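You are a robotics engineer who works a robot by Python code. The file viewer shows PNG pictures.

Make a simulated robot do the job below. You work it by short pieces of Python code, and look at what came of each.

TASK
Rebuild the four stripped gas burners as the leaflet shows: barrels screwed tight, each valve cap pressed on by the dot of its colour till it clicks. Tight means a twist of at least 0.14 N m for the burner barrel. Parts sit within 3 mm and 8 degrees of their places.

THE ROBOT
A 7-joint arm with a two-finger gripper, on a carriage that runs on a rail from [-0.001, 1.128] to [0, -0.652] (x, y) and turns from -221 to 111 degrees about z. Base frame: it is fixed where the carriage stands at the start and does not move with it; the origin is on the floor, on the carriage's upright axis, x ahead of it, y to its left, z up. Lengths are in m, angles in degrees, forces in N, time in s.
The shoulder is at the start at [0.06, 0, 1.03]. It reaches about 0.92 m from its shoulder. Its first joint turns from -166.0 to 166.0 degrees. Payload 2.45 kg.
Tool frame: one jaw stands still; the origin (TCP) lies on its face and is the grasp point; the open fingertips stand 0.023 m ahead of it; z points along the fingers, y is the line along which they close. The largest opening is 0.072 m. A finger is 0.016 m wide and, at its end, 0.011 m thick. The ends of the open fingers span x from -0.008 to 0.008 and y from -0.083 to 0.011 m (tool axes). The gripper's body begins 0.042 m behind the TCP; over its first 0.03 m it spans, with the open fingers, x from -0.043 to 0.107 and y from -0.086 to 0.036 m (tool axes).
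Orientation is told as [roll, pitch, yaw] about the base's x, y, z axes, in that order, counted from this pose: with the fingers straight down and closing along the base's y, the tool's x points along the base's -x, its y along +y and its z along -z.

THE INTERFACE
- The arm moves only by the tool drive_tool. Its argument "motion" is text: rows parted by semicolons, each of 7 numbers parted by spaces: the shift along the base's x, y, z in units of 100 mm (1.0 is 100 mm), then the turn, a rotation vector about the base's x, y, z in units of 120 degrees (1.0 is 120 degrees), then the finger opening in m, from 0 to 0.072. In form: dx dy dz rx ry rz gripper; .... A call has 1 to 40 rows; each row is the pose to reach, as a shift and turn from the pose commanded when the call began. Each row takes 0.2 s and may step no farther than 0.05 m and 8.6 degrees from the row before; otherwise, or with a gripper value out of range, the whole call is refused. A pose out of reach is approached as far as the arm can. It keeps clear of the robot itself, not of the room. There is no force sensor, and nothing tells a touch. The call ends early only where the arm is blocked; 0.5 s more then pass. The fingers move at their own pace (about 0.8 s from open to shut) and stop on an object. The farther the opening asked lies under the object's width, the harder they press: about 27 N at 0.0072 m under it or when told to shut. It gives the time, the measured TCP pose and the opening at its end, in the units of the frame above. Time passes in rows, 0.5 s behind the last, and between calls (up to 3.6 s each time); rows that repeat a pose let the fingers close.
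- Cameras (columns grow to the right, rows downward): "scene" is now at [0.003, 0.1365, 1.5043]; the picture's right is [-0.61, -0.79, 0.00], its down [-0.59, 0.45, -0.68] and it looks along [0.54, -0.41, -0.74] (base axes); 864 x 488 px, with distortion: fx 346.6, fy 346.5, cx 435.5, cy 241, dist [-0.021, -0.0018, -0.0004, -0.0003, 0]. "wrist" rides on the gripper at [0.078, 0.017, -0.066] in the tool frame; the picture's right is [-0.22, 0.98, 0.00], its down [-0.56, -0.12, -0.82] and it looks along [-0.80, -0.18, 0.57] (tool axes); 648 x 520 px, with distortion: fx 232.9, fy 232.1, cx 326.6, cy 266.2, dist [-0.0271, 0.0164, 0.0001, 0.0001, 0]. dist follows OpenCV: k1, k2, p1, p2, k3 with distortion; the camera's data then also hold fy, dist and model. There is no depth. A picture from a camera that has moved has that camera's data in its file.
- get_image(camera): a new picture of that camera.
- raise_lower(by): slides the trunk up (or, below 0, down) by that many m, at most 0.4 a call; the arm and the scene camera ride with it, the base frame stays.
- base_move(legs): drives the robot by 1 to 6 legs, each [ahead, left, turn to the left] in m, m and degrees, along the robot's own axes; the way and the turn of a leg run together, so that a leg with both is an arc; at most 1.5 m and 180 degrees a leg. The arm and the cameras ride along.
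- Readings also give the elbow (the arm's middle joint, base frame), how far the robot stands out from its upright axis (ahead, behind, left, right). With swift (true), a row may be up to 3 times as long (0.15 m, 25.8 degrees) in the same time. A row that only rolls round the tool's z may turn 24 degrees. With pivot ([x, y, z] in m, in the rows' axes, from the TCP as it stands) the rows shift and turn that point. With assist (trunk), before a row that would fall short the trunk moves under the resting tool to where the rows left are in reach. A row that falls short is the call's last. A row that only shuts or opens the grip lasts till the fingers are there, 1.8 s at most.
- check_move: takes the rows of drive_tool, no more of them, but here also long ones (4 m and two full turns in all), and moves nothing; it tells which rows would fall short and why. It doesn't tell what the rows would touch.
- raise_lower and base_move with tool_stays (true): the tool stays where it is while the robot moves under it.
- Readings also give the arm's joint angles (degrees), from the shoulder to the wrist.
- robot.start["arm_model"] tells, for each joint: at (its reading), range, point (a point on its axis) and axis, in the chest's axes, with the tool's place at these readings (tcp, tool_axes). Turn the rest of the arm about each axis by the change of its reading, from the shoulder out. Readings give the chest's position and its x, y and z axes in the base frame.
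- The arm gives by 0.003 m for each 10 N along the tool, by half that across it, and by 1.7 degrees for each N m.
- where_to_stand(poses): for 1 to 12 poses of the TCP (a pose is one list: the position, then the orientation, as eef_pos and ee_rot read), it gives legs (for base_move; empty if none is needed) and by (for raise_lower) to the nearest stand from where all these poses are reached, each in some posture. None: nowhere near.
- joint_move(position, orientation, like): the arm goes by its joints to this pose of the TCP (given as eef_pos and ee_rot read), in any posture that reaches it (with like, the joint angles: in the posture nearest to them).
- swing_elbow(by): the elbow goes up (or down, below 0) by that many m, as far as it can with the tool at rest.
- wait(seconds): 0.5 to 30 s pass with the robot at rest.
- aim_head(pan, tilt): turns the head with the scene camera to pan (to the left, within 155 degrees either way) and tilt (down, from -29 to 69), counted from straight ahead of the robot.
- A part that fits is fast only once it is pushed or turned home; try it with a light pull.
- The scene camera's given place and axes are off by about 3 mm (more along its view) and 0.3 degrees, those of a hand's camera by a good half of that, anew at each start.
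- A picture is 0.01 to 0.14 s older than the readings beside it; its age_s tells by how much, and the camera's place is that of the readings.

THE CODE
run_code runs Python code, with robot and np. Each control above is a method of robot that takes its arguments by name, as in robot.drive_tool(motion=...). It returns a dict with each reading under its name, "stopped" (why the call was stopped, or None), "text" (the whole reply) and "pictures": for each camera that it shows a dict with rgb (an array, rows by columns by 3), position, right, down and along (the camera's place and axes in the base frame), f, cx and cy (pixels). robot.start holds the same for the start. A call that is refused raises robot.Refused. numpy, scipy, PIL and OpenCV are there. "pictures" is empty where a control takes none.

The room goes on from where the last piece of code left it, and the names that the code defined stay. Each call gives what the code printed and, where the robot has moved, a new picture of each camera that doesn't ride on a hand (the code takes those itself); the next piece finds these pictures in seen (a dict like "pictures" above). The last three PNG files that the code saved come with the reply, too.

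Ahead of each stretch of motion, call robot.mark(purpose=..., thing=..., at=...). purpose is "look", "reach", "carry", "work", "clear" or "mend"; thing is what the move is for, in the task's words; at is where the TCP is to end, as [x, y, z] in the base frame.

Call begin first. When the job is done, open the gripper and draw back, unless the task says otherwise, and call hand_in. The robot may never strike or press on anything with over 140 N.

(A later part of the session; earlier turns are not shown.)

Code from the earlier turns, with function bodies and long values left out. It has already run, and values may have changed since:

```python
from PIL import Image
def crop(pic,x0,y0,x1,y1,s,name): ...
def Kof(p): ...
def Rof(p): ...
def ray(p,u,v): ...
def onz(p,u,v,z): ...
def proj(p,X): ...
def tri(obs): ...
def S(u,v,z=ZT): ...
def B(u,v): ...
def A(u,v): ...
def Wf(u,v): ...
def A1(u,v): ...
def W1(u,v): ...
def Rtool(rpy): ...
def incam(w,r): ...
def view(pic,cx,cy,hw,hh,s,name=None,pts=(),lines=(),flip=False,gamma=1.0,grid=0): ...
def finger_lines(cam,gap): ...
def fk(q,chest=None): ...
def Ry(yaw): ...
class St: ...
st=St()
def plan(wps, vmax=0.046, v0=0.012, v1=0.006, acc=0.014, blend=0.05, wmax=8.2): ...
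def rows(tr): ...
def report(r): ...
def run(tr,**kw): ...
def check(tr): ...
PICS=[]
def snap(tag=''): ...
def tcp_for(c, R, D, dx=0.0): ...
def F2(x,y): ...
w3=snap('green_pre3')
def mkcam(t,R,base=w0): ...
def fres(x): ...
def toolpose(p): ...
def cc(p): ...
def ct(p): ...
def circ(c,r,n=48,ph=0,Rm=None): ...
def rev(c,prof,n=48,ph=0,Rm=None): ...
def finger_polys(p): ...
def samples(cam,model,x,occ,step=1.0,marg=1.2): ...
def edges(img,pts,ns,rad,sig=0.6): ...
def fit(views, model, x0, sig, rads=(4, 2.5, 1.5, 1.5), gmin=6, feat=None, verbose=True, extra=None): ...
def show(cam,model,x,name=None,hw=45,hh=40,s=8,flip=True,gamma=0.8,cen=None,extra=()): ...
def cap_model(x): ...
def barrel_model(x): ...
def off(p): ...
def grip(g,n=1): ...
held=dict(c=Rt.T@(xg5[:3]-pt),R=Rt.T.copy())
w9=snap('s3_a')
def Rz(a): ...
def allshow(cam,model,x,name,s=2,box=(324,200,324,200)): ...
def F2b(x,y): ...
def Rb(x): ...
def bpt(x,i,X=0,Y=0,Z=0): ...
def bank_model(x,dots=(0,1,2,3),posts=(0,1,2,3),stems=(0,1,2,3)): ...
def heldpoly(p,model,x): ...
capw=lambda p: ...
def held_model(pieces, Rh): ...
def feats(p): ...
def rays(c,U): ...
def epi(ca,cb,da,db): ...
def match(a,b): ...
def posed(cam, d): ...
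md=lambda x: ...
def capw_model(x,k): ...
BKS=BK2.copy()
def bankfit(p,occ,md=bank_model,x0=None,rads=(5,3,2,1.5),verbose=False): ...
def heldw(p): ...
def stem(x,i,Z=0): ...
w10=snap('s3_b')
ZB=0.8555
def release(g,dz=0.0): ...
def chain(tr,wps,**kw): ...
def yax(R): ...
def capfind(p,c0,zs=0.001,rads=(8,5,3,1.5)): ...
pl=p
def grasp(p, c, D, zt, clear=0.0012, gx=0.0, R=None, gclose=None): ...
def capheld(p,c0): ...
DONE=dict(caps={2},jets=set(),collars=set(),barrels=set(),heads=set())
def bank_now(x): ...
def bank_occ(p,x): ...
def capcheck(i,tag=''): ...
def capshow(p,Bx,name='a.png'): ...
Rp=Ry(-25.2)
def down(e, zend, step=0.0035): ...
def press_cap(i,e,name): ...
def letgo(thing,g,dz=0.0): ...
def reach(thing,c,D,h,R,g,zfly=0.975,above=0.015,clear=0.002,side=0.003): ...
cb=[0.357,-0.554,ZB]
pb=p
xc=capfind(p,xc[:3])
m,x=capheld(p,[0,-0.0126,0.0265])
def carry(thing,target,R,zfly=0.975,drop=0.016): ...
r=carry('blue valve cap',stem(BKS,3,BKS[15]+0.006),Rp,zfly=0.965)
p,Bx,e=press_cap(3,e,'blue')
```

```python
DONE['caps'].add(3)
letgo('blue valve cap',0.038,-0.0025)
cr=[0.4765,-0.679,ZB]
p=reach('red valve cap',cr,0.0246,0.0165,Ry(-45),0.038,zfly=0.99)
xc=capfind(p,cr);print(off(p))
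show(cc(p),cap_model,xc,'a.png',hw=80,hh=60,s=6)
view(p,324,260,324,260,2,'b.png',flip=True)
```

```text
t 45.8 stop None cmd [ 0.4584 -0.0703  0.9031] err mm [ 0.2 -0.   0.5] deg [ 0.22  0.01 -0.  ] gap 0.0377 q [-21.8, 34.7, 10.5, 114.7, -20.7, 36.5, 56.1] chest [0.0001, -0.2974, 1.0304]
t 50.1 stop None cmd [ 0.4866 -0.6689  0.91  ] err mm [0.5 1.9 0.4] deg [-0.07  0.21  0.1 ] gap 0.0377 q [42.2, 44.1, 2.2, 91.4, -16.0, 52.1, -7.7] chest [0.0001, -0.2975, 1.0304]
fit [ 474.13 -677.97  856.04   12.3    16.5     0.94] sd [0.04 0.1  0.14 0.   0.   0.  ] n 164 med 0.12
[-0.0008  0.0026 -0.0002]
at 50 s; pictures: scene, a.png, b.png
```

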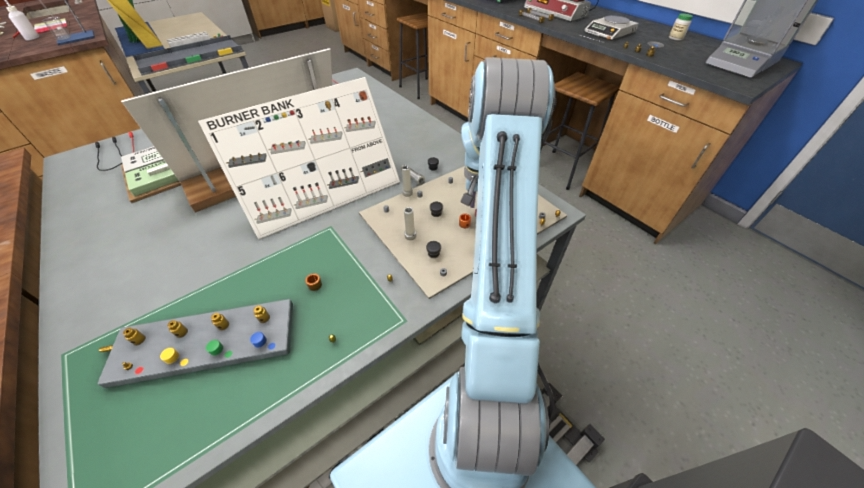

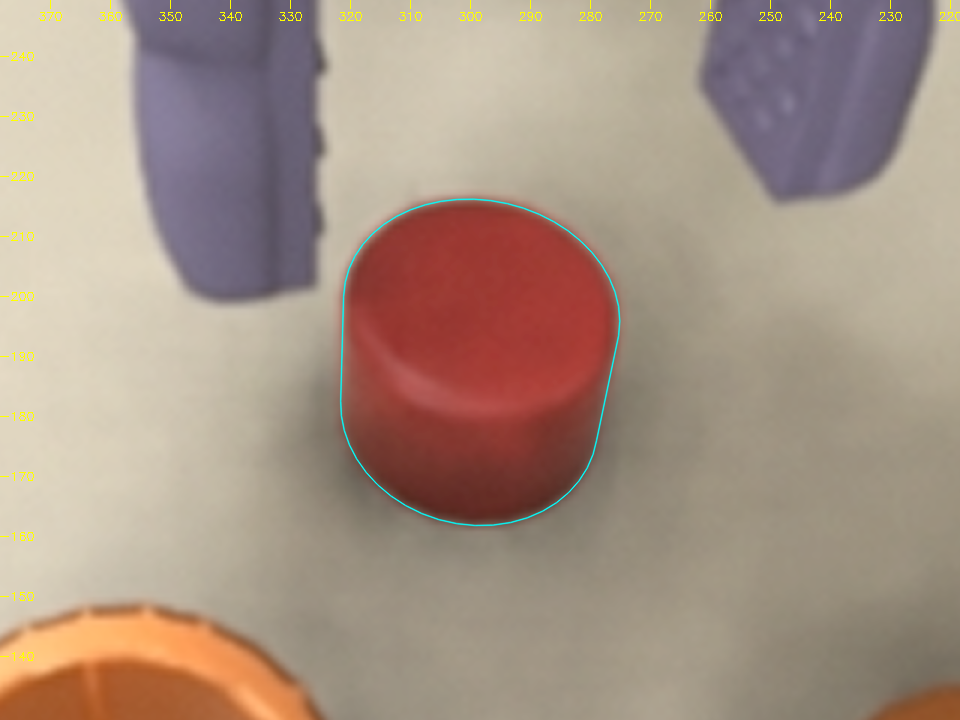

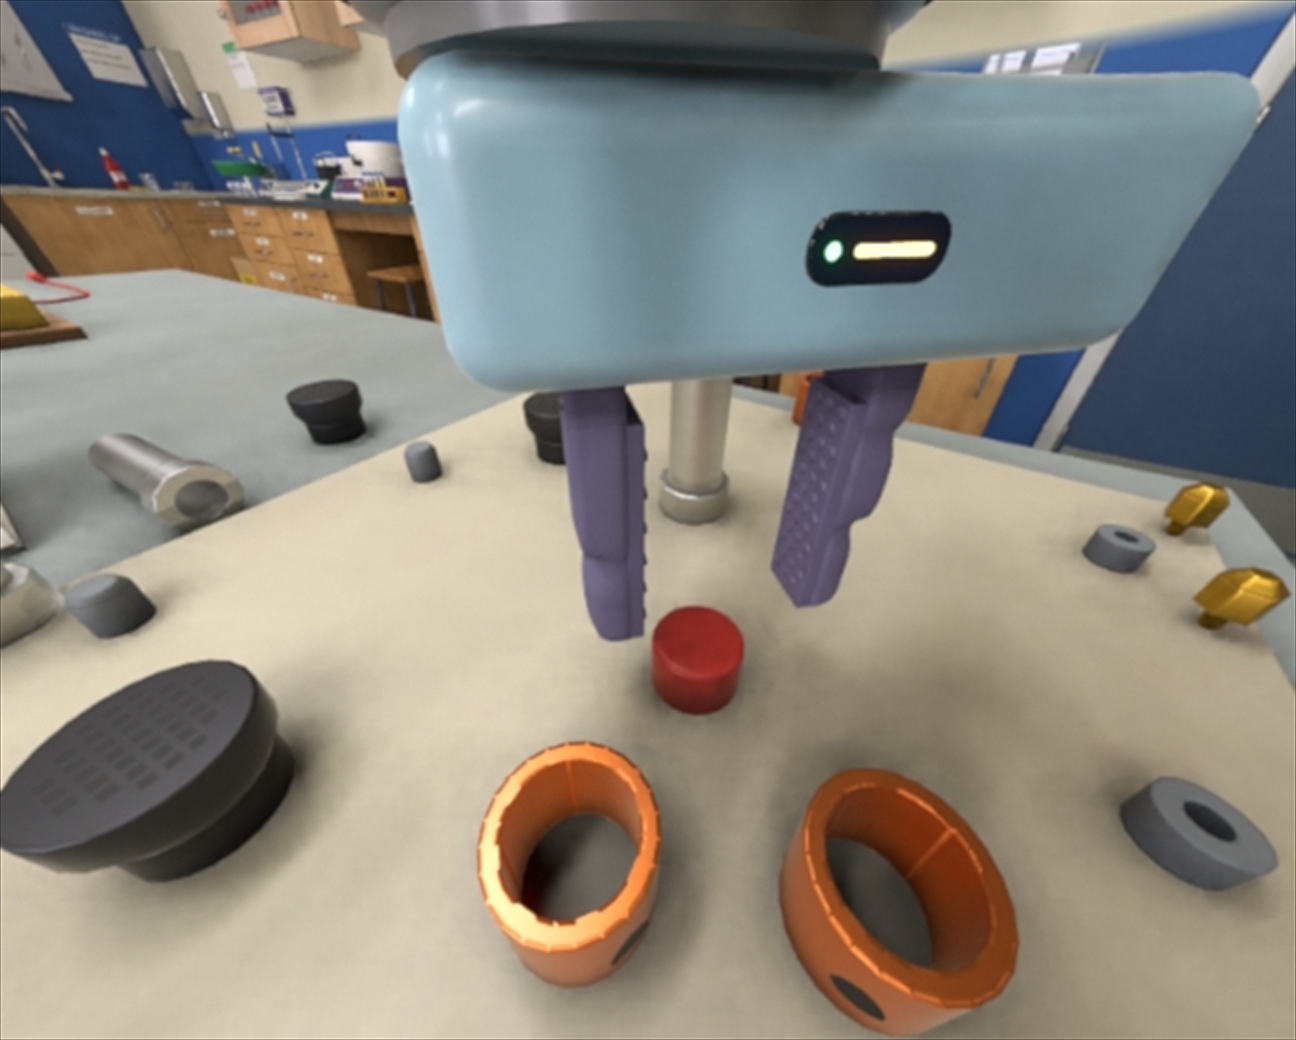

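```python
pr=p
p=snap('red_pre2');xc=capfind(p,xc[:3]);assert fit.med<0.3 and fit.n>100
r=grasp(p,xc[:3],0.0246,0.0035)
p=snap('red_held');prh=p;m,x=capheld(p,[0,-0.0126,0.0265]);show(ct(p),m,x,'b.png',hw=60,hh=50,s=6)
assert 0.0228<r['finger_gap']<0.025 and fit.med<0.3
r=carry('red valve cap',stem(BKS,0,BKS[15]+0.006),Rp,zfly=0.995)
p,Bx,e=capcheck(0);capshow(p,Bx)
```

```text
fit [ 474.12 -677.95  856.1    12.3    16.5     0.94] sd [0.04 0.1  0.14 0.   0.   0.  ] n 164 med 0.12
t 51.9 stop None cmd [ 0.4844 -0.671   0.8828] err mm [-0.6  0.4  0.2] deg [-0.21 -0.07 -0.1 ] gap 0.0241 q [42.5, 46.5, 2.0, 92.0, -15.0, 48.1, -6.8] chest [0.0001, -0.2975, 1.0304]
fit [  2.1  -13.11  27.06   0.     0.    12.3   16.5    0.94] sd [0.1  0.06 0.12 0.   0.   0.   0.   0.  ] n 97 med 0.11
t 57.2 stop None cmd [0.5636 0.146  0.9209] err mm [ 1.9 -0.1  1. ] deg [ 0.14 -0.18 -0.2 ] gap 0.0241 q [-37.2, 58.4, 9.5, 57.9, -30.1, 75.6, 50.4] chest [0.0001, -0.2975, 1.0296]
bank [554.86   2.08 872.57] yaw -25.15 tilt [-0.09  0.1 ] n 720 med 0.13
cap bottom - stem top [1.28 0.35 6.21] | held shift [-0.    0.13 -0.12]
at 57 s; pictures: scene, b.png, a.png
```

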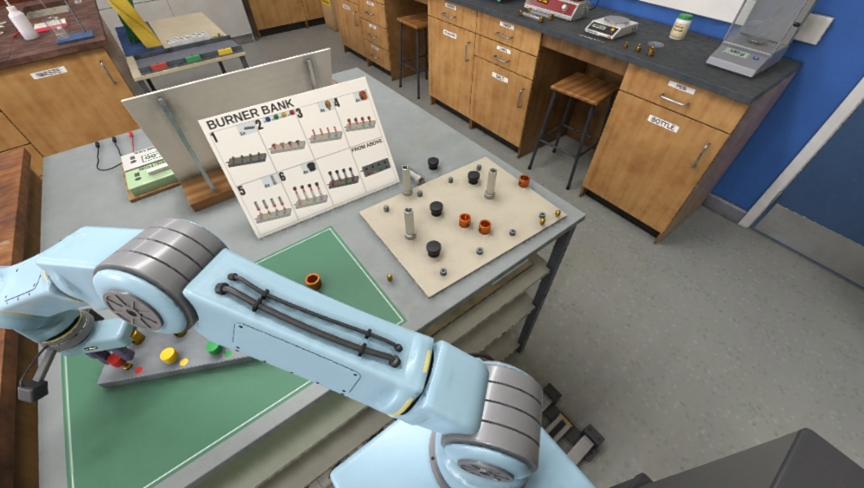

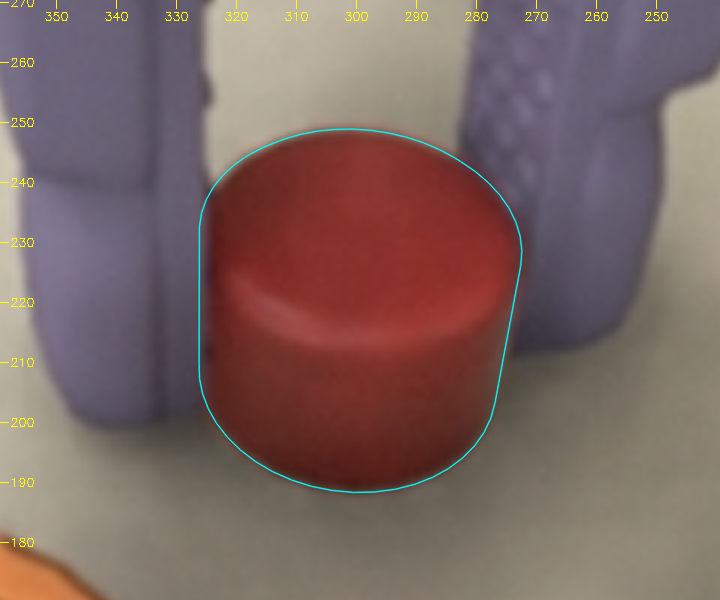

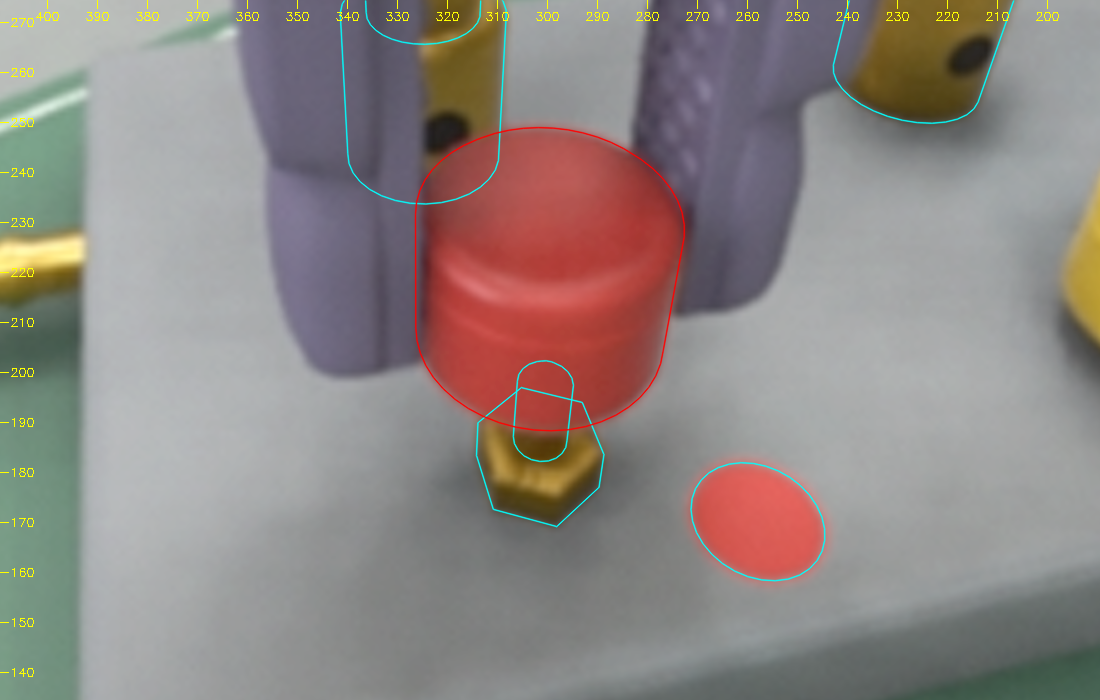

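```python
p,Bx,e=press_cap(0,e,'red')
```

```text
t 58.2 stop None cmd [0.5623 0.1456 0.9107] err mm [ 2.2 -0.  -0.5] deg [ 0.05 -0.13 -0.1 ] gap 0.0241 q [-37.2, 58.8, 9.5, 59.0, -29.7, 73.8, 51.2] chest [0.0002, -0.2975, 1.0295]
bank [556.39   1.8  872.04] yaw -25.24 tilt [-0.13  0.17] n 710 med 0.13
cap bottom - stem top [-0.62 -0.17 -4.26] | held shift [ 0.83  0.58 -0.85]
t 59.2 stop None cmd [0.5623 0.1456 0.8978] err mm [1.5 0.4 8. ] deg [ 0.   -0.22 -0.2 ] gap 0.0241 q [-37.2, 59.5, 9.4, 58.7, -29.6, 73.4, 51.3] chest [-0.0012, -0.2998, 1.0292]
bank [556.16   2.14 870.8 ] yaw -25.16 tilt [-0.02  0.09] n 683 med 0.13
cap bottom - stem top [  0.02  -0.07 -10.37] | held shift [ 0.56  0.4  -0.63]
t 60.0 stop None cmd [0.5623 0.1456 0.9073] err mm [ 1.5  0.4 -1.5] deg [ 0.   -0.22 -0.2 ] gap 0.0241 q [-37.3, 59.2, 9.3, 59.0, -29.5, 73.3, 51.4] chest [0.001, -0.3001, 1.0287]
bank [556.14   2.04 870.88] yaw -25.17 tilt [-0.07  0.09] n 686 med 0.13
cap bottom - stem top [ -0.    -0.03 -10.34] | held shift [ 0.57  0.4  -0.63]
at 60 s; pictures: scene, a.png
```

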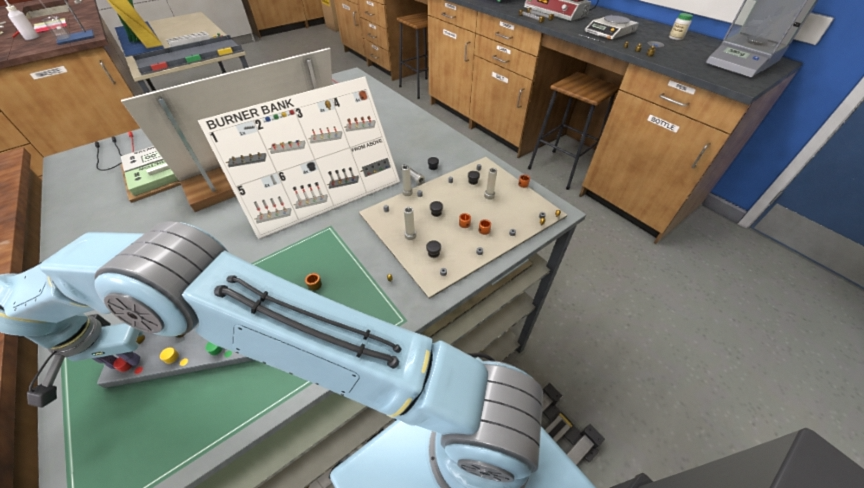

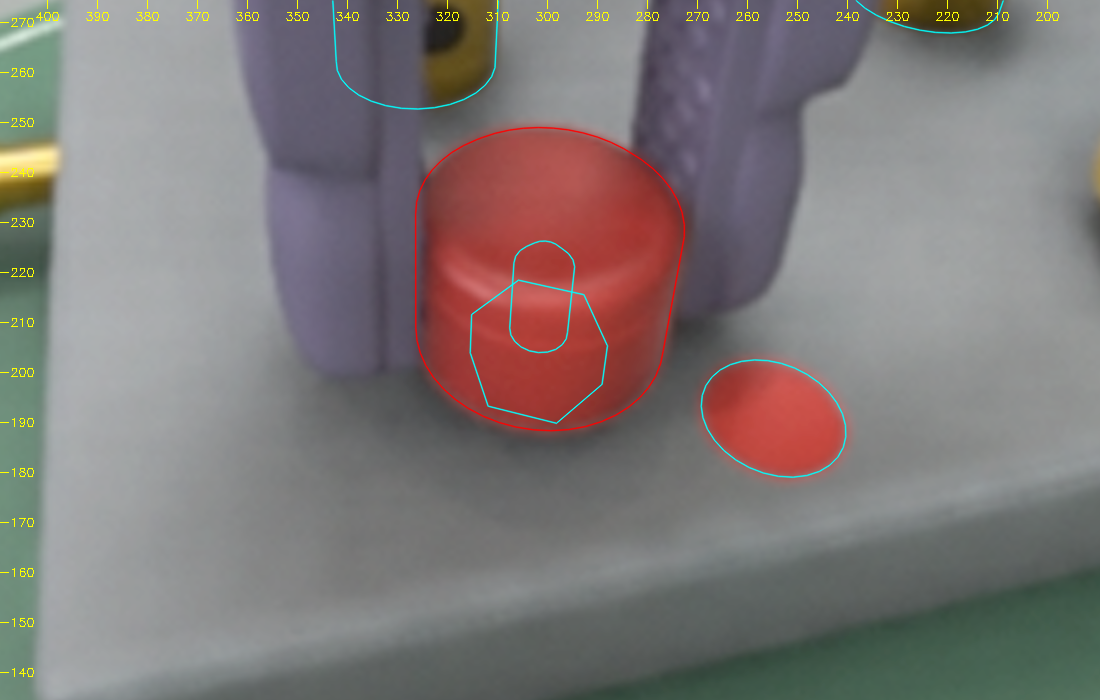

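```python
DONE['caps'].add(0)
J0=dict(j3=[0.349,-0.785],j4=[0.344,-0.843],j1=[0.440,-0.368],j2=[0.385,-0.196])
ims=[]
for nm,q in (('pb',pb),('pr',pr),('prh',prh),('w3',w3)):
    row=[]
    for j in ('j3','j4'):
        u,v=proj(cc(q),[*J0[j],0.868]);row.append(view(q,u,v,30,25,8,flip=True,gamma=0.8,grid=10))
    ims.append(np.vstack(row))
Image.fromarray(np.hstack(ims[:2])).save('a.png');Image.fromarray(np.hstack(ims[2:])).save('b.png')
for q in PICS:
    c=cc(q);s=''
    for j in J0:
        X=np.array([*J0[j],0.866]);dd=(X-c['position']);u,v=proj(c,X)
        if dd@c['along']>0.3*np.linalg.norm(dd) and 10<u<638 and 10<v<325 and np.linalg.norm(dd)<0.35: s+=' %s(%.0f,%.0f,%.2f)'%(j,u,v,np.linalg.norm(dd))
    if s:print(PICS.index(q) if False else '',q['tag'],s)
```

```text
green_pre  j4(186,99,0.15)
 green_pre2  j4(186,99,0.16)
 green_pre3  j4(186,99,0.16)
 blue valve cap_pre  j3(133,300,0.31)
 blue_pre2  j3(133,300,0.31)
   j2(100,201,0.21)
   j2(87,210,0.20)
   j2(85,218,0.20)
   j2(85,218,0.20)
 red valve cap_pre  j3(46,222,0.23) j4(60,264,0.28)
 red_pre2  j3(46,222,0.23) j4(60,264,0.28)
 red_held  j4(33,291,0.27)
at 60 s; pictures: a.png, b.png
```

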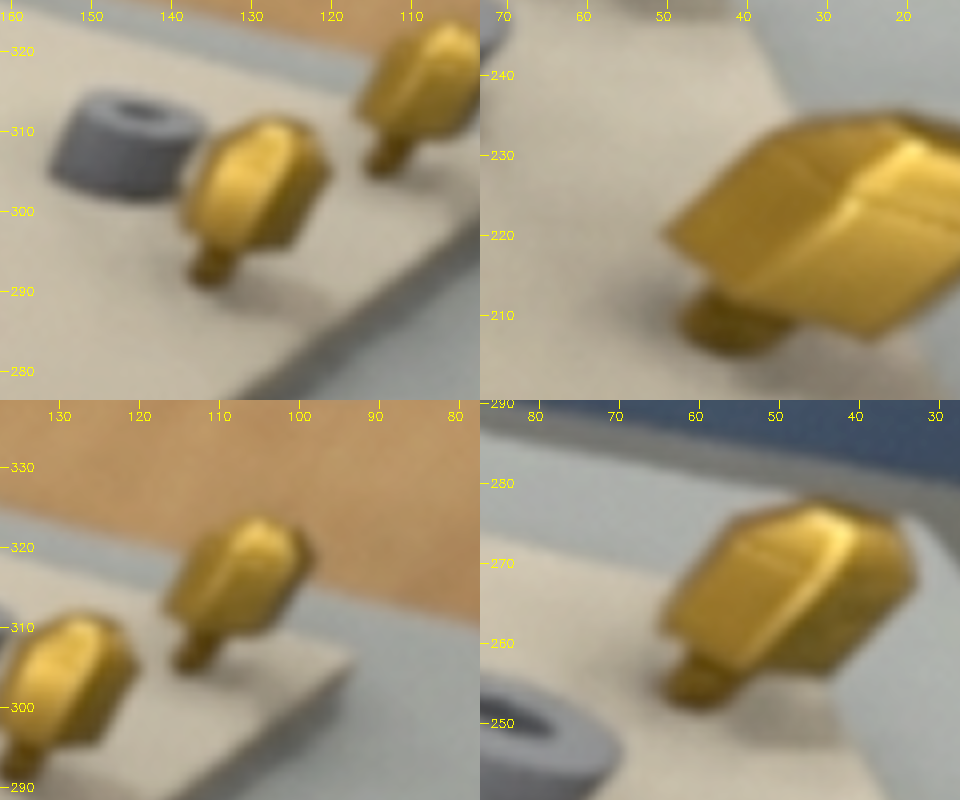

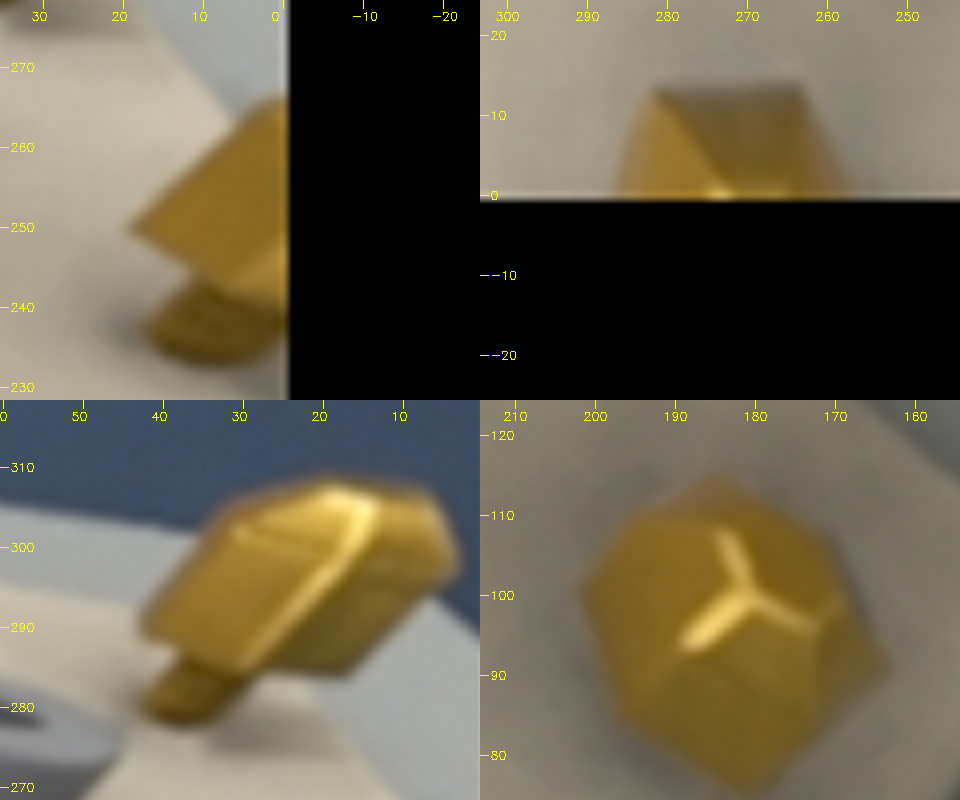

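```python
# jet: x,y,z(bottom), phase, rp,hp,R,hb,Rt,ht
JD=[0.0027,0.008,0.0075,0.012,0.003,0.006]
def jet_model(x):
    ph,rp,hp,R,hb,Rt_,ht=x[3:10]
    return [dict(X=rev(x[:3],[(R,hp),(R,hp+hb),(Rt_,hp+hb+ht)],6,ph=ph)),dict(X=rev(x[:3],[(rp-0.0005,0),(rp,0.0006),(rp,hp+0.001)],20),hid=[0])]
def chroma(rgb):
    f=rgb.astype(np.float32);return np.dstack([f*0.6,1.2*(f[...,0]-f[...,2])[...,None]])
def jetfind(p,c0,zs=0,shape=0,phs=range(0,60,10),rads=(5,3,2,1.5),occ=()):
    c=cc(p);best=[]
    for ph in phs:
        try:
            x=fit([(c,finger_polys(p)+list(occ))],jet_model,[*c0,np.radians(ph),*JD],[.008,.008,zs,0.3]+[shape]*6,rads=rads,verbose=False)
        except Exception as ex: continue
        S_,_=samples(c,jet_model,x,finger_polys(p)+list(occ));o,g,ok=edges(p['rgb'],S_[:,4:6],S_[:,6:8],1.5)
        best.append((np.mean(np.minimum(np.where(ok,np.abs(o),1),1)),x))
    best.sort(key=lambda t:t[0]);x=best[0][1]
    print('jet',np.round(x[:3]*1000,2),'phase %.1f'%(np.degrees(x[3])%60),np.round(x[4:]*1000,2),'scores',[(round(b[0],2),round(np.degrees(b[1][3])%60)) for b in best[:4]])
    return x
def seed(p,u,v,z,h): return np.r_[onz(cc(p),u,v,z+h)[:2],z]
ims=[];JX={}
for nm,q,uv in (('j3',pr,(26,222)),('j4',pr,(48,268)),('j3',pb,(129,303)),('j4',pb,(107,316)),('j4',w3,(183,96))):
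    x=jetfind(q,seed(q,*uv,0.856,0.015),shape=0.0007);JX[nm,q['tag']]=x
    ims.append(show(cc(q),jet_model,x,hw=30,hh=25,s=7))
Image.fromarray(np.vstack([np.hstack(ims[:3]),np.hstack(ims[3:]+[ims[0]*0])])).save('a.png')
```

```text
jet [ 343.58 -783.77  856.  ] phase 53.8 [ 2.39  7.8   6.73 10.9   3.02  4.04] scores [(np.float64(0.12), 54), (np.float64(0.13), 54), (np.float64(0.13), 54), (np.float64(0.13), 54)]
jet [ 340.19 -842.37  856.  ] phase 17.1 [ 2.39  7.95  6.7  11.19  2.96  7.36] scores [(np.float64(0.28), 17), (np.float64(0.3), 20), (np.float64(0.3), 17), (np.float64(0.3), 17)]
jet [ 348.05 -784.37  856.  ] phase 9.4 [ 1.87  8.02  6.98 10.2   2.72  5.08] scores [(np.float64(0.26), 9), (np.float64(0.27), 10), (np.float64(0.27), 5), (np.float64(0.28), 11)]
jet [ 344.27 -842.78  856.  ] phase 18.2 [ 2.2   8.04  6.63 10.89  2.32  5.29] scores [(np.float64(0.25), 18), (np.float64(0.25), 14), (np.float64(0.26), 7), (np.float64(0.26), 10)]
jet [ 342.86 -841.01  856.  ] phase 18.2 [ 2.7   7.8   6.63 10.41  2.14  5.46] scores [(np.float64(0.29), 18), (np.float64(0.34), 18), (np.float64(0.34), 18), (np.float64(0.34), 18)]
at 60 s; pictures: a.png
```

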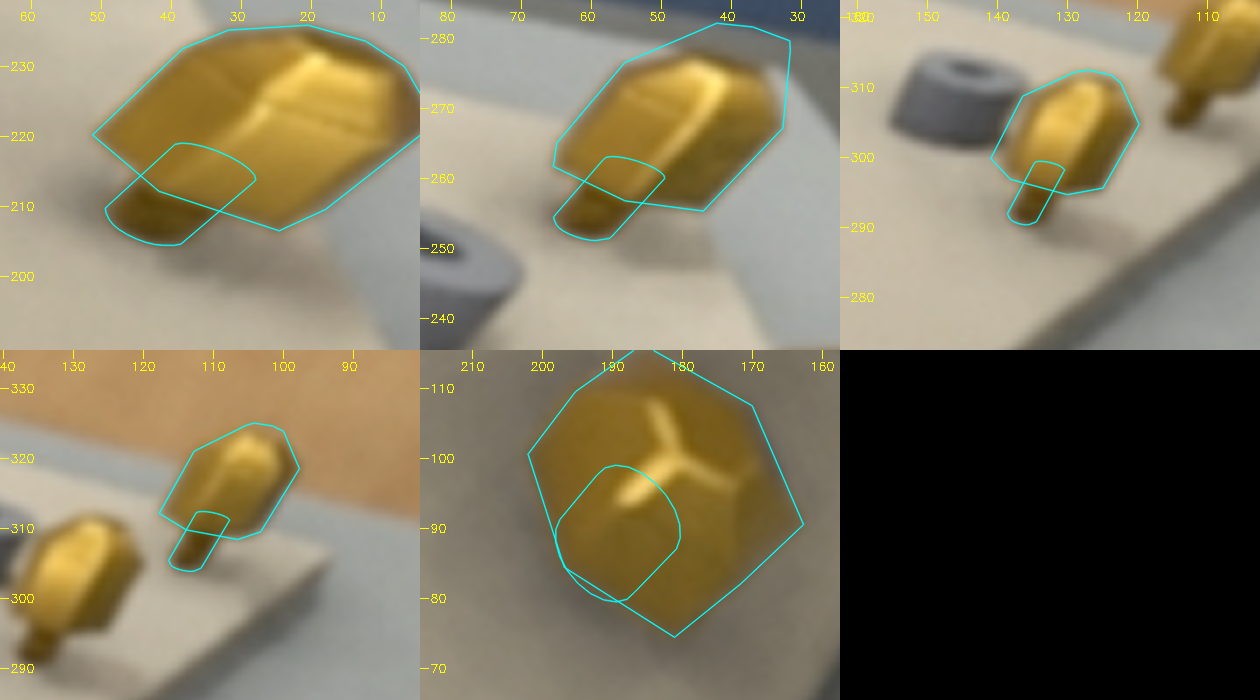

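```python
JD=[0.0024,0.0079,0.0067,0.0109,0.003,0.0041];ZT=0.8515
def jetfind(p,c0,zs=0,shape=0,phs=range(0,60,10),rads=(5,3,2,1.5),occ=()):
    c=cc(p);best=[]
    for ph in phs:
        try:
            x=fit([(c,finger_polys(p)+list(occ))],jet_model,[*c0,np.radians(ph),*JD],[.008,.008,zs,0.3]+[shape]*6,rads=rads,verbose=False,feat=chroma)
        except Exception as ex: continue
        S_,_=samples(c,jet_model,x,finger_polys(p)+list(occ));o,g,ok=edges(chroma(p['rgb']),S_[:,4:6],S_[:,6:8],1.5)
        best.append((float(np.mean(np.minimum(np.where(ok,np.abs(o),1),1))),x))
    best.sort(key=lambda t:t[0]);x=best[0][1];jetfind.score=best[0][0]
    print('jet',np.round(x[:3]*1000,2),'phase %.1f'%(np.degrees(x[3])%60),np.round(x[4:]*1000,2) if shape else '','scores',[(round(b[0],2),round(np.degrees(b[1][3])%60)) for b in best[:4]])
    return x
qs=[q for q in PICS if q['tag']=='' and abs(q['cmd'][0][1]+0.0703)<0.002]
ims=[]
for q,j,z in ((qs[0],'j2',ZT),(qs[-1],'j2',ZT),(w9,'j1',ZT),(w10,'j1',ZT),(qs[0],'j1',ZT),(pl,'j1',ZT)):
    u,v=proj(cc(q),[*J0[j],z+0.013]);ims.append(view(q,u,v,30,25,7,flip=True,gamma=0.8,grid=10))
Image.fromarray(np.vstack([np.hstack(ims[:3]),np.hstack(ims[3:])])).save('a.png')
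```

```text
at 60 s; pictures: a.png
```

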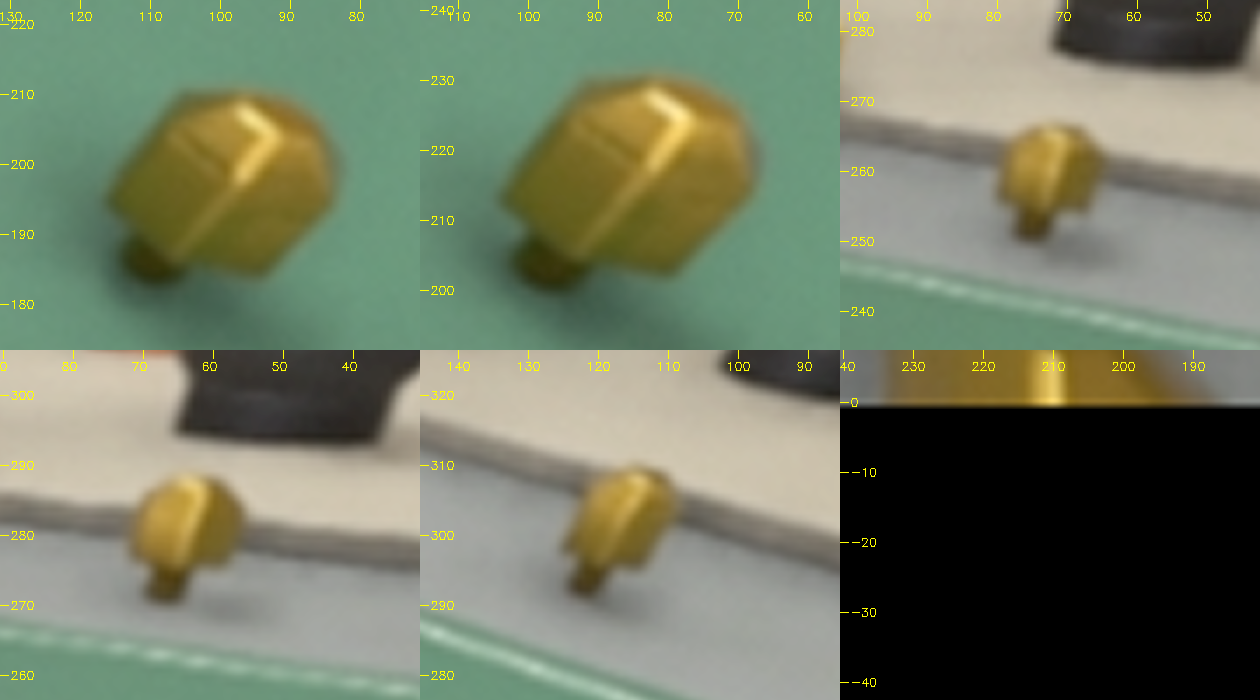

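```python
ims=[]
for nm,q,uv in (('j2',qs[0],(100,199)),('j2',qs[-1],(85,216)),('j1',w9,(72,260)),('j1',w10,(64,282)),('j1',qs[0],(117,303))):
    x=jetfind(q,seed(q,*uv,ZT,0.014));JX[nm]=x
    ims.append(show(cc(q),jet_model,x,hw=30,hh=25,s=7))
Image.fromarray(np.vstack([np.hstack(ims[:3]),np.hstack(ims[3:]+[ims[0]*0])])).save('a.png')
```

```text
jet [ 383.76 -194.84  851.5 ] phase 28.2  scores [(0.46, 28), (0.46, 28), (0.46, 28), (0.46, 28)]
jet [ 384.69 -195.7   851.5 ] phase 28.4  scores [(0.44, 28), (0.44, 28), (0.52, 24), (0.55, 27)]
jet [ 439.1  -364.96  851.5 ] phase 32.0  scores [(0.38, 32), (0.39, 32), (0.4, 36), (0.4, 35)]
jet [ 441.28 -360.68  851.5 ] phase 30.4  scores [(0.43, 30), (0.43, 31), (0.43, 31), (0.44, 37)]
jet [ 439.98 -364.88  851.5 ] phase 34.1  scores [(0.38, 34), (0.39, 34), (0.39, 40), (0.39, 34)]
at 60 s; pictures: a.png
```

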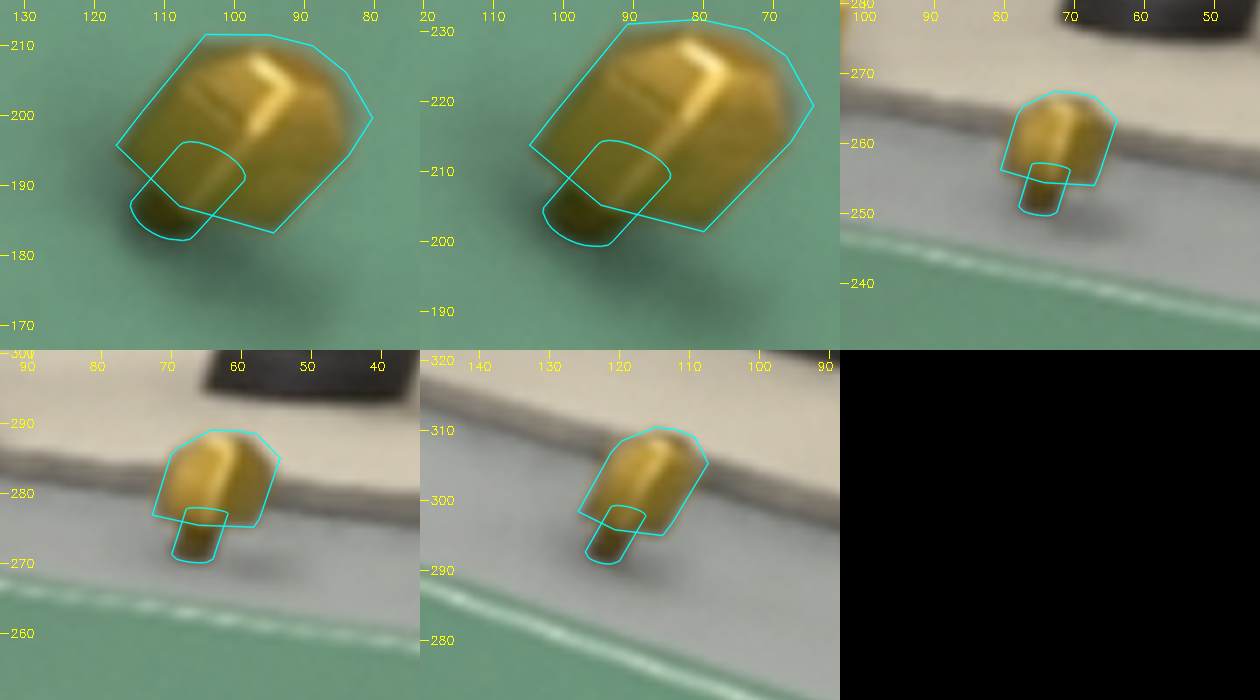

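```python
letgo('red valve cap',0.032,-0.0025)
JH=0.023;JW=0.0116
cj=[0.3842,-0.1953,ZT]
p=reach('jet',cj,JW,JH,Ry(-31.7),0.022,zfly=0.965,above=0.012)
def jetfind(p,c0,zs=0,shape=0,phs=range(0,60,10),rads=(5,3,2,1.5),occ=(),feat=None):
    c=cc(p);best=[]
    for ph in phs:
        try:
            x=fit([(c,finger_polys(p)+list(occ))],jet_model,[*c0,np.radians(ph),*JD],[.008,.008,zs,0.3]+[shape]*6,rads=rads,verbose=False,feat=feat)
        except Exception as ex: continue
        S_,_=samples(c,jet_model,x,finger_polys(p)+list(occ));o,g,ok=edges(p['rgb'],S_[:,4:6],S_[:,6:8],1.5)
        best.append((float(np.mean(np.minimum(np.where(ok,np.abs(o),1),1))),x))
    best.sort(key=lambda t:t[0]);x=best[0][1];jetfind.score=best[0][0]
    print('jet',np.round(x[:3]*1000,2),'phase %.1f'%(np.degrees(x[3])%60),np.round(x[4:]*1000,2) if shape else '','scores',[(round(b[0],2),round(np.degrees(b[1][3])%60)) for b in best[:4]])
    return x
xj=jetfind(p,cj,phs=(20,28,36));xj2=jetfind(p,xj[:3],phs=(28,),shape=0.0005);print(off(p))
show(cc(p),jet_model,xj2,'a.png',hw=50,hh=40,s=10)
```

```text
t 60.7 stop None cmd [0.5623 0.1456 0.9048] err mm [-0.1  1.4  0.6] deg [ 0.01 -0.22 -0.1 ] gap 0.032 q [-37.4, 59.2, 9.3, 59.1, -29.4, 73.2, 51.5] chest [0.0007, -0.3001, 1.029]
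t 64.3 stop None cmd [ 0.3883 -0.1887  0.9095] err mm [1.5 1.4 0.5] deg [ 0.12 -0.19  0.3 ] gap 0.022 q [-12.6, 24.4, 7.3, 135.9, -14.4, 23.0, 53.0] chest [0.0007, -0.3, 1.0289]
jet [ 381.49 -195.84  851.5 ] phase 23.1  scores [(0.5, 23), (0.5, 23), (0.5, 23)]
jet [ 381.47 -195.98  851.5 ] phase 33.7 [ 2.18  7.71  6.47 10.5   3.    4.1 ] scores [(0.27, 34)]
[-0.      0.0022  0.0016]
at 64 s; pictures: scene, a.png
```

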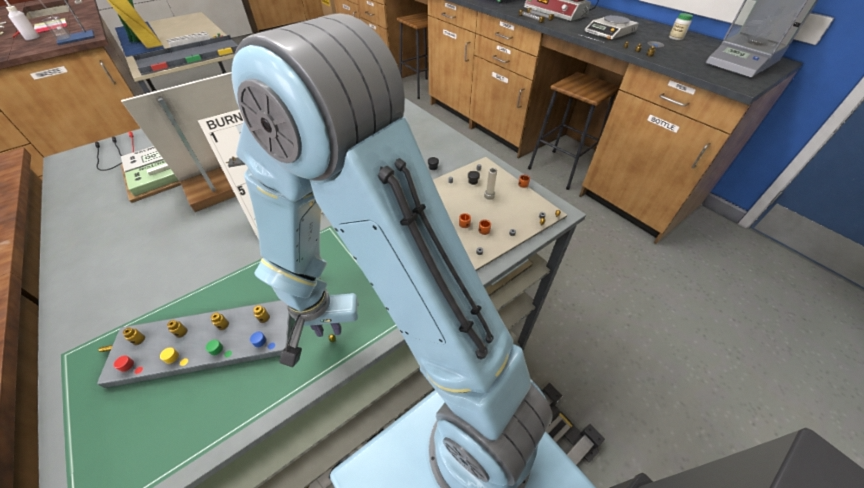

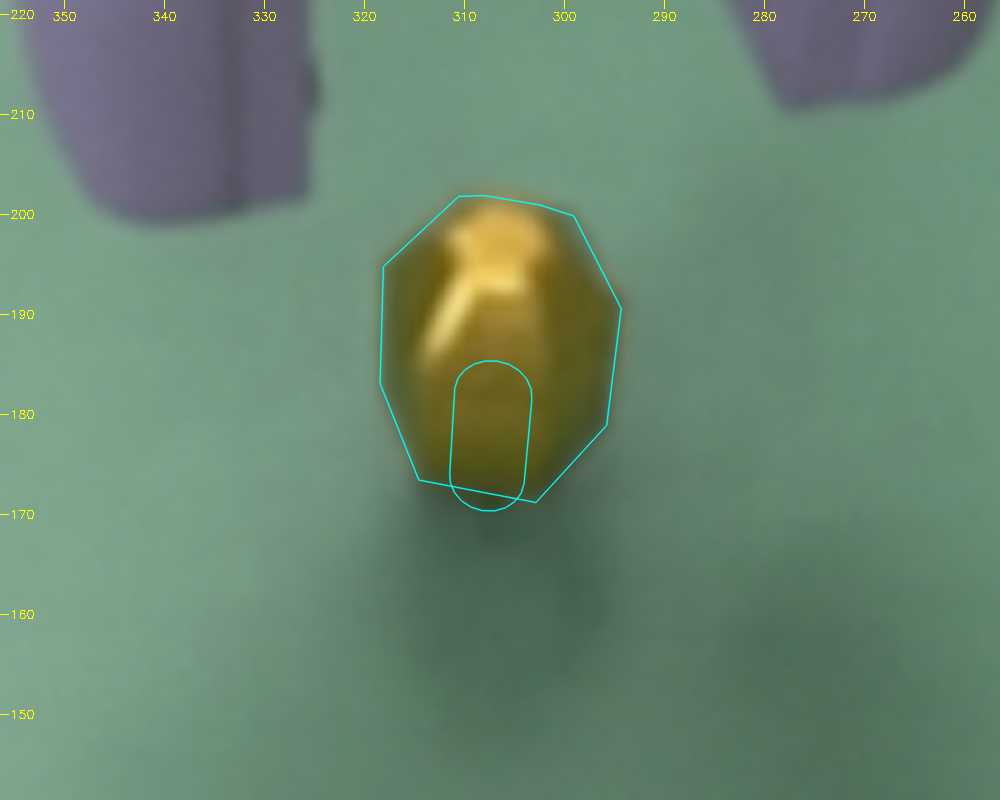

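```python
CAPZ=0.0063
EXTRA=[]   # functions x -> list of pieces for mounted parts
def bank_now(x,skip=()):
    sp,sX,dX,dY,dR,r1,h1,r2,h2,rh,rs,hs,rx,hx,ch=x[4:19];Rm=Rb(x);out=[];holes=[]
    for i in range(4):
        out.append(dict(X=circ(bpt(x,i,dX,dY,0.0002),dR,32,Rm=Rm)))
        c=bpt(x,i)
        if i in DONE['caps']: out.append(dict(X=rev(stem(x,i,CAPZ),[(0.0123,0),(0.0123,0.0156),(0.0114,0.0165)],32,Rm=Rm)))
        else:
            out.append(dict(X=rev(stem(x,i),[(rx,0),(rx,hx)],6,Rm=Rm)));out.append(dict(X=rev(stem(x,i),[(rs,hx),(rs,hs-0.0015),(rs-0.0012,hs)],20,Rm=Rm)))
        if i not in DONE['collars']: out.append(dict(X=rev(c,[(r1,0),(r1,h1)],32,Rm=Rm)))
        if i not in DONE['barrels']: out.append(dict(X=rev(c,[(r2,h1),(r2,h2)],32,Rm=Rm)))
        if i not in DONE['jets']: holes.append(dict(X=circ(bpt(x,i,Z=h2),rh,20,Rm=Rm)))
        elif i not in DONE['barrels']: out.append(dict(X=rev(c,[(0.0075,h2),(0.0075,h2+0.0115),(0.0035,h2+0.016)],12,Rm=Rm),skip=True))
    for f in EXTRA: out+=f(x)
    n=len(out)
    for k,q in enumerate(out): q['hid']=[m for m in range(n) if m!=k]
    return out+holes
def visible_only(cam,md):
    # drop pieces that lie behind or far beside the camera
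    keep=None
    def f(x):
        nonlocal keep
        out=md(x)
        if keep is None:
            keep=[]
            for k,q in enumerate(out):
                d=q['X']-cam['position'];cs=(d@cam['along'])/np.linalg.norm(d,axis=1)
                if cs.min()>0.38: keep.append(k)
        idx={k:n for n,k in enumerate(keep)};o=[]
        for k in keep:
            q=out[k];q['hid']=[idx[m] for m in q.get('hid',[]) if m in idx];o.append(q)
        return o
    return f
def bankfit(p,occ,md=None,x0=None,rads=(5,3,2,1.5),verbose=False):
    sg=np.zeros(21);sg[:4]=[.003,.003,.003,.008];sg[19:]=0.003
    x0=(BKS if x0 is None else x0).copy();x0[19:]=0
    x=fit([(cc(p),occ)],visible_only(cc(p),md or bank_now),x0,sg,rads=rads,verbose=verbose)
    print('bank',np.round(x[:3]*1000,2),'yaw %.2f'%np.degrees(x[3]),'tilt',np.round(np.degrees(x[19:]),2),'n',fit.n,'med %.2f'%fit.med,'sd',np.round(fit.sd[[0,1,2,3,19,20]]*1000,2))
    return x
def regcam(p,x):
    # camera of p, moved so that the bank fitted in it (x) falls on the nominal bank
    c=cc(p);M=Rb(BKS)@Rb(x).T
    return mkcam(BKS[:3]+M@(c['position']-x[:3]),Rof(c)@M.T,c)
BKS[:3]=[0.5555,0.0024,0.8716];BKS[3]=np.radians(-25.17)
pj=p
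Bj=bankfit(pj,finger_polys(pj));cj_=regcam(pj,Bj)
allshow(cc(pj),visible_only(cc(pj),bank_now),Bj,'b.png',s=2,box=(324,260,324,260))
sv=set(DONE['caps']);DONE['caps']={1,2}
capocc=[np.array([[270,185],[335,185],[335,260],[270,260]],np.float32)]
cams=[]
for q in (qs[0],qs[-1]):
    cams.append((regcam(q,bankfit(q,finger_polys(q)+capocc)),finger_polys(q)))
DONE['caps']=sv
V=[(cj_,finger_polys(pj))]+cams
xt=fit(V,jet_model,[0.383,-0.1965,ZT,np.radians(29),*JD],[.005,.005,.003,0.2]+[0.0005]*6,rads=(4,3,2,1.5,1.2))
print(np.degrees(xt[3]))
Image.fromarray(np.hstack([show(v[0],jet_model,xt,hw=24,hh=25,s=9) for v in V])).save('a.png')
```

```text
bank [552.92   3.42 871.98] yaw -25.10 tilt [-0.05  0.52] n 529 med 0.13 sd [0.14 0.05 0.15 0.49 1.15 1.13]
bank [554.69   2.94 871.97] yaw -25.25 tilt [-0.09  0.21] n 1060 med 0.13 sd [0.02 0.01 0.02 0.2  0.44 0.48]
bank [555.24   1.64 872.31] yaw -25.20 tilt [-0.03  0.22] n 933 med 0.14 sd [0.03 0.01 0.02 0.2  0.49 0.5 ]
fit [ 384.83 -197.92  848.09  588.44    2.31    7.7     6.62   10.26    3.47    4.05] sd [ 0.02  0.06  0.12 12.23  0.07  0.13  0.03  0.15  0.22  0.18] n 306 med 0.21
33.71490214686672
at 64 s; pictures: b.png, a.png
```

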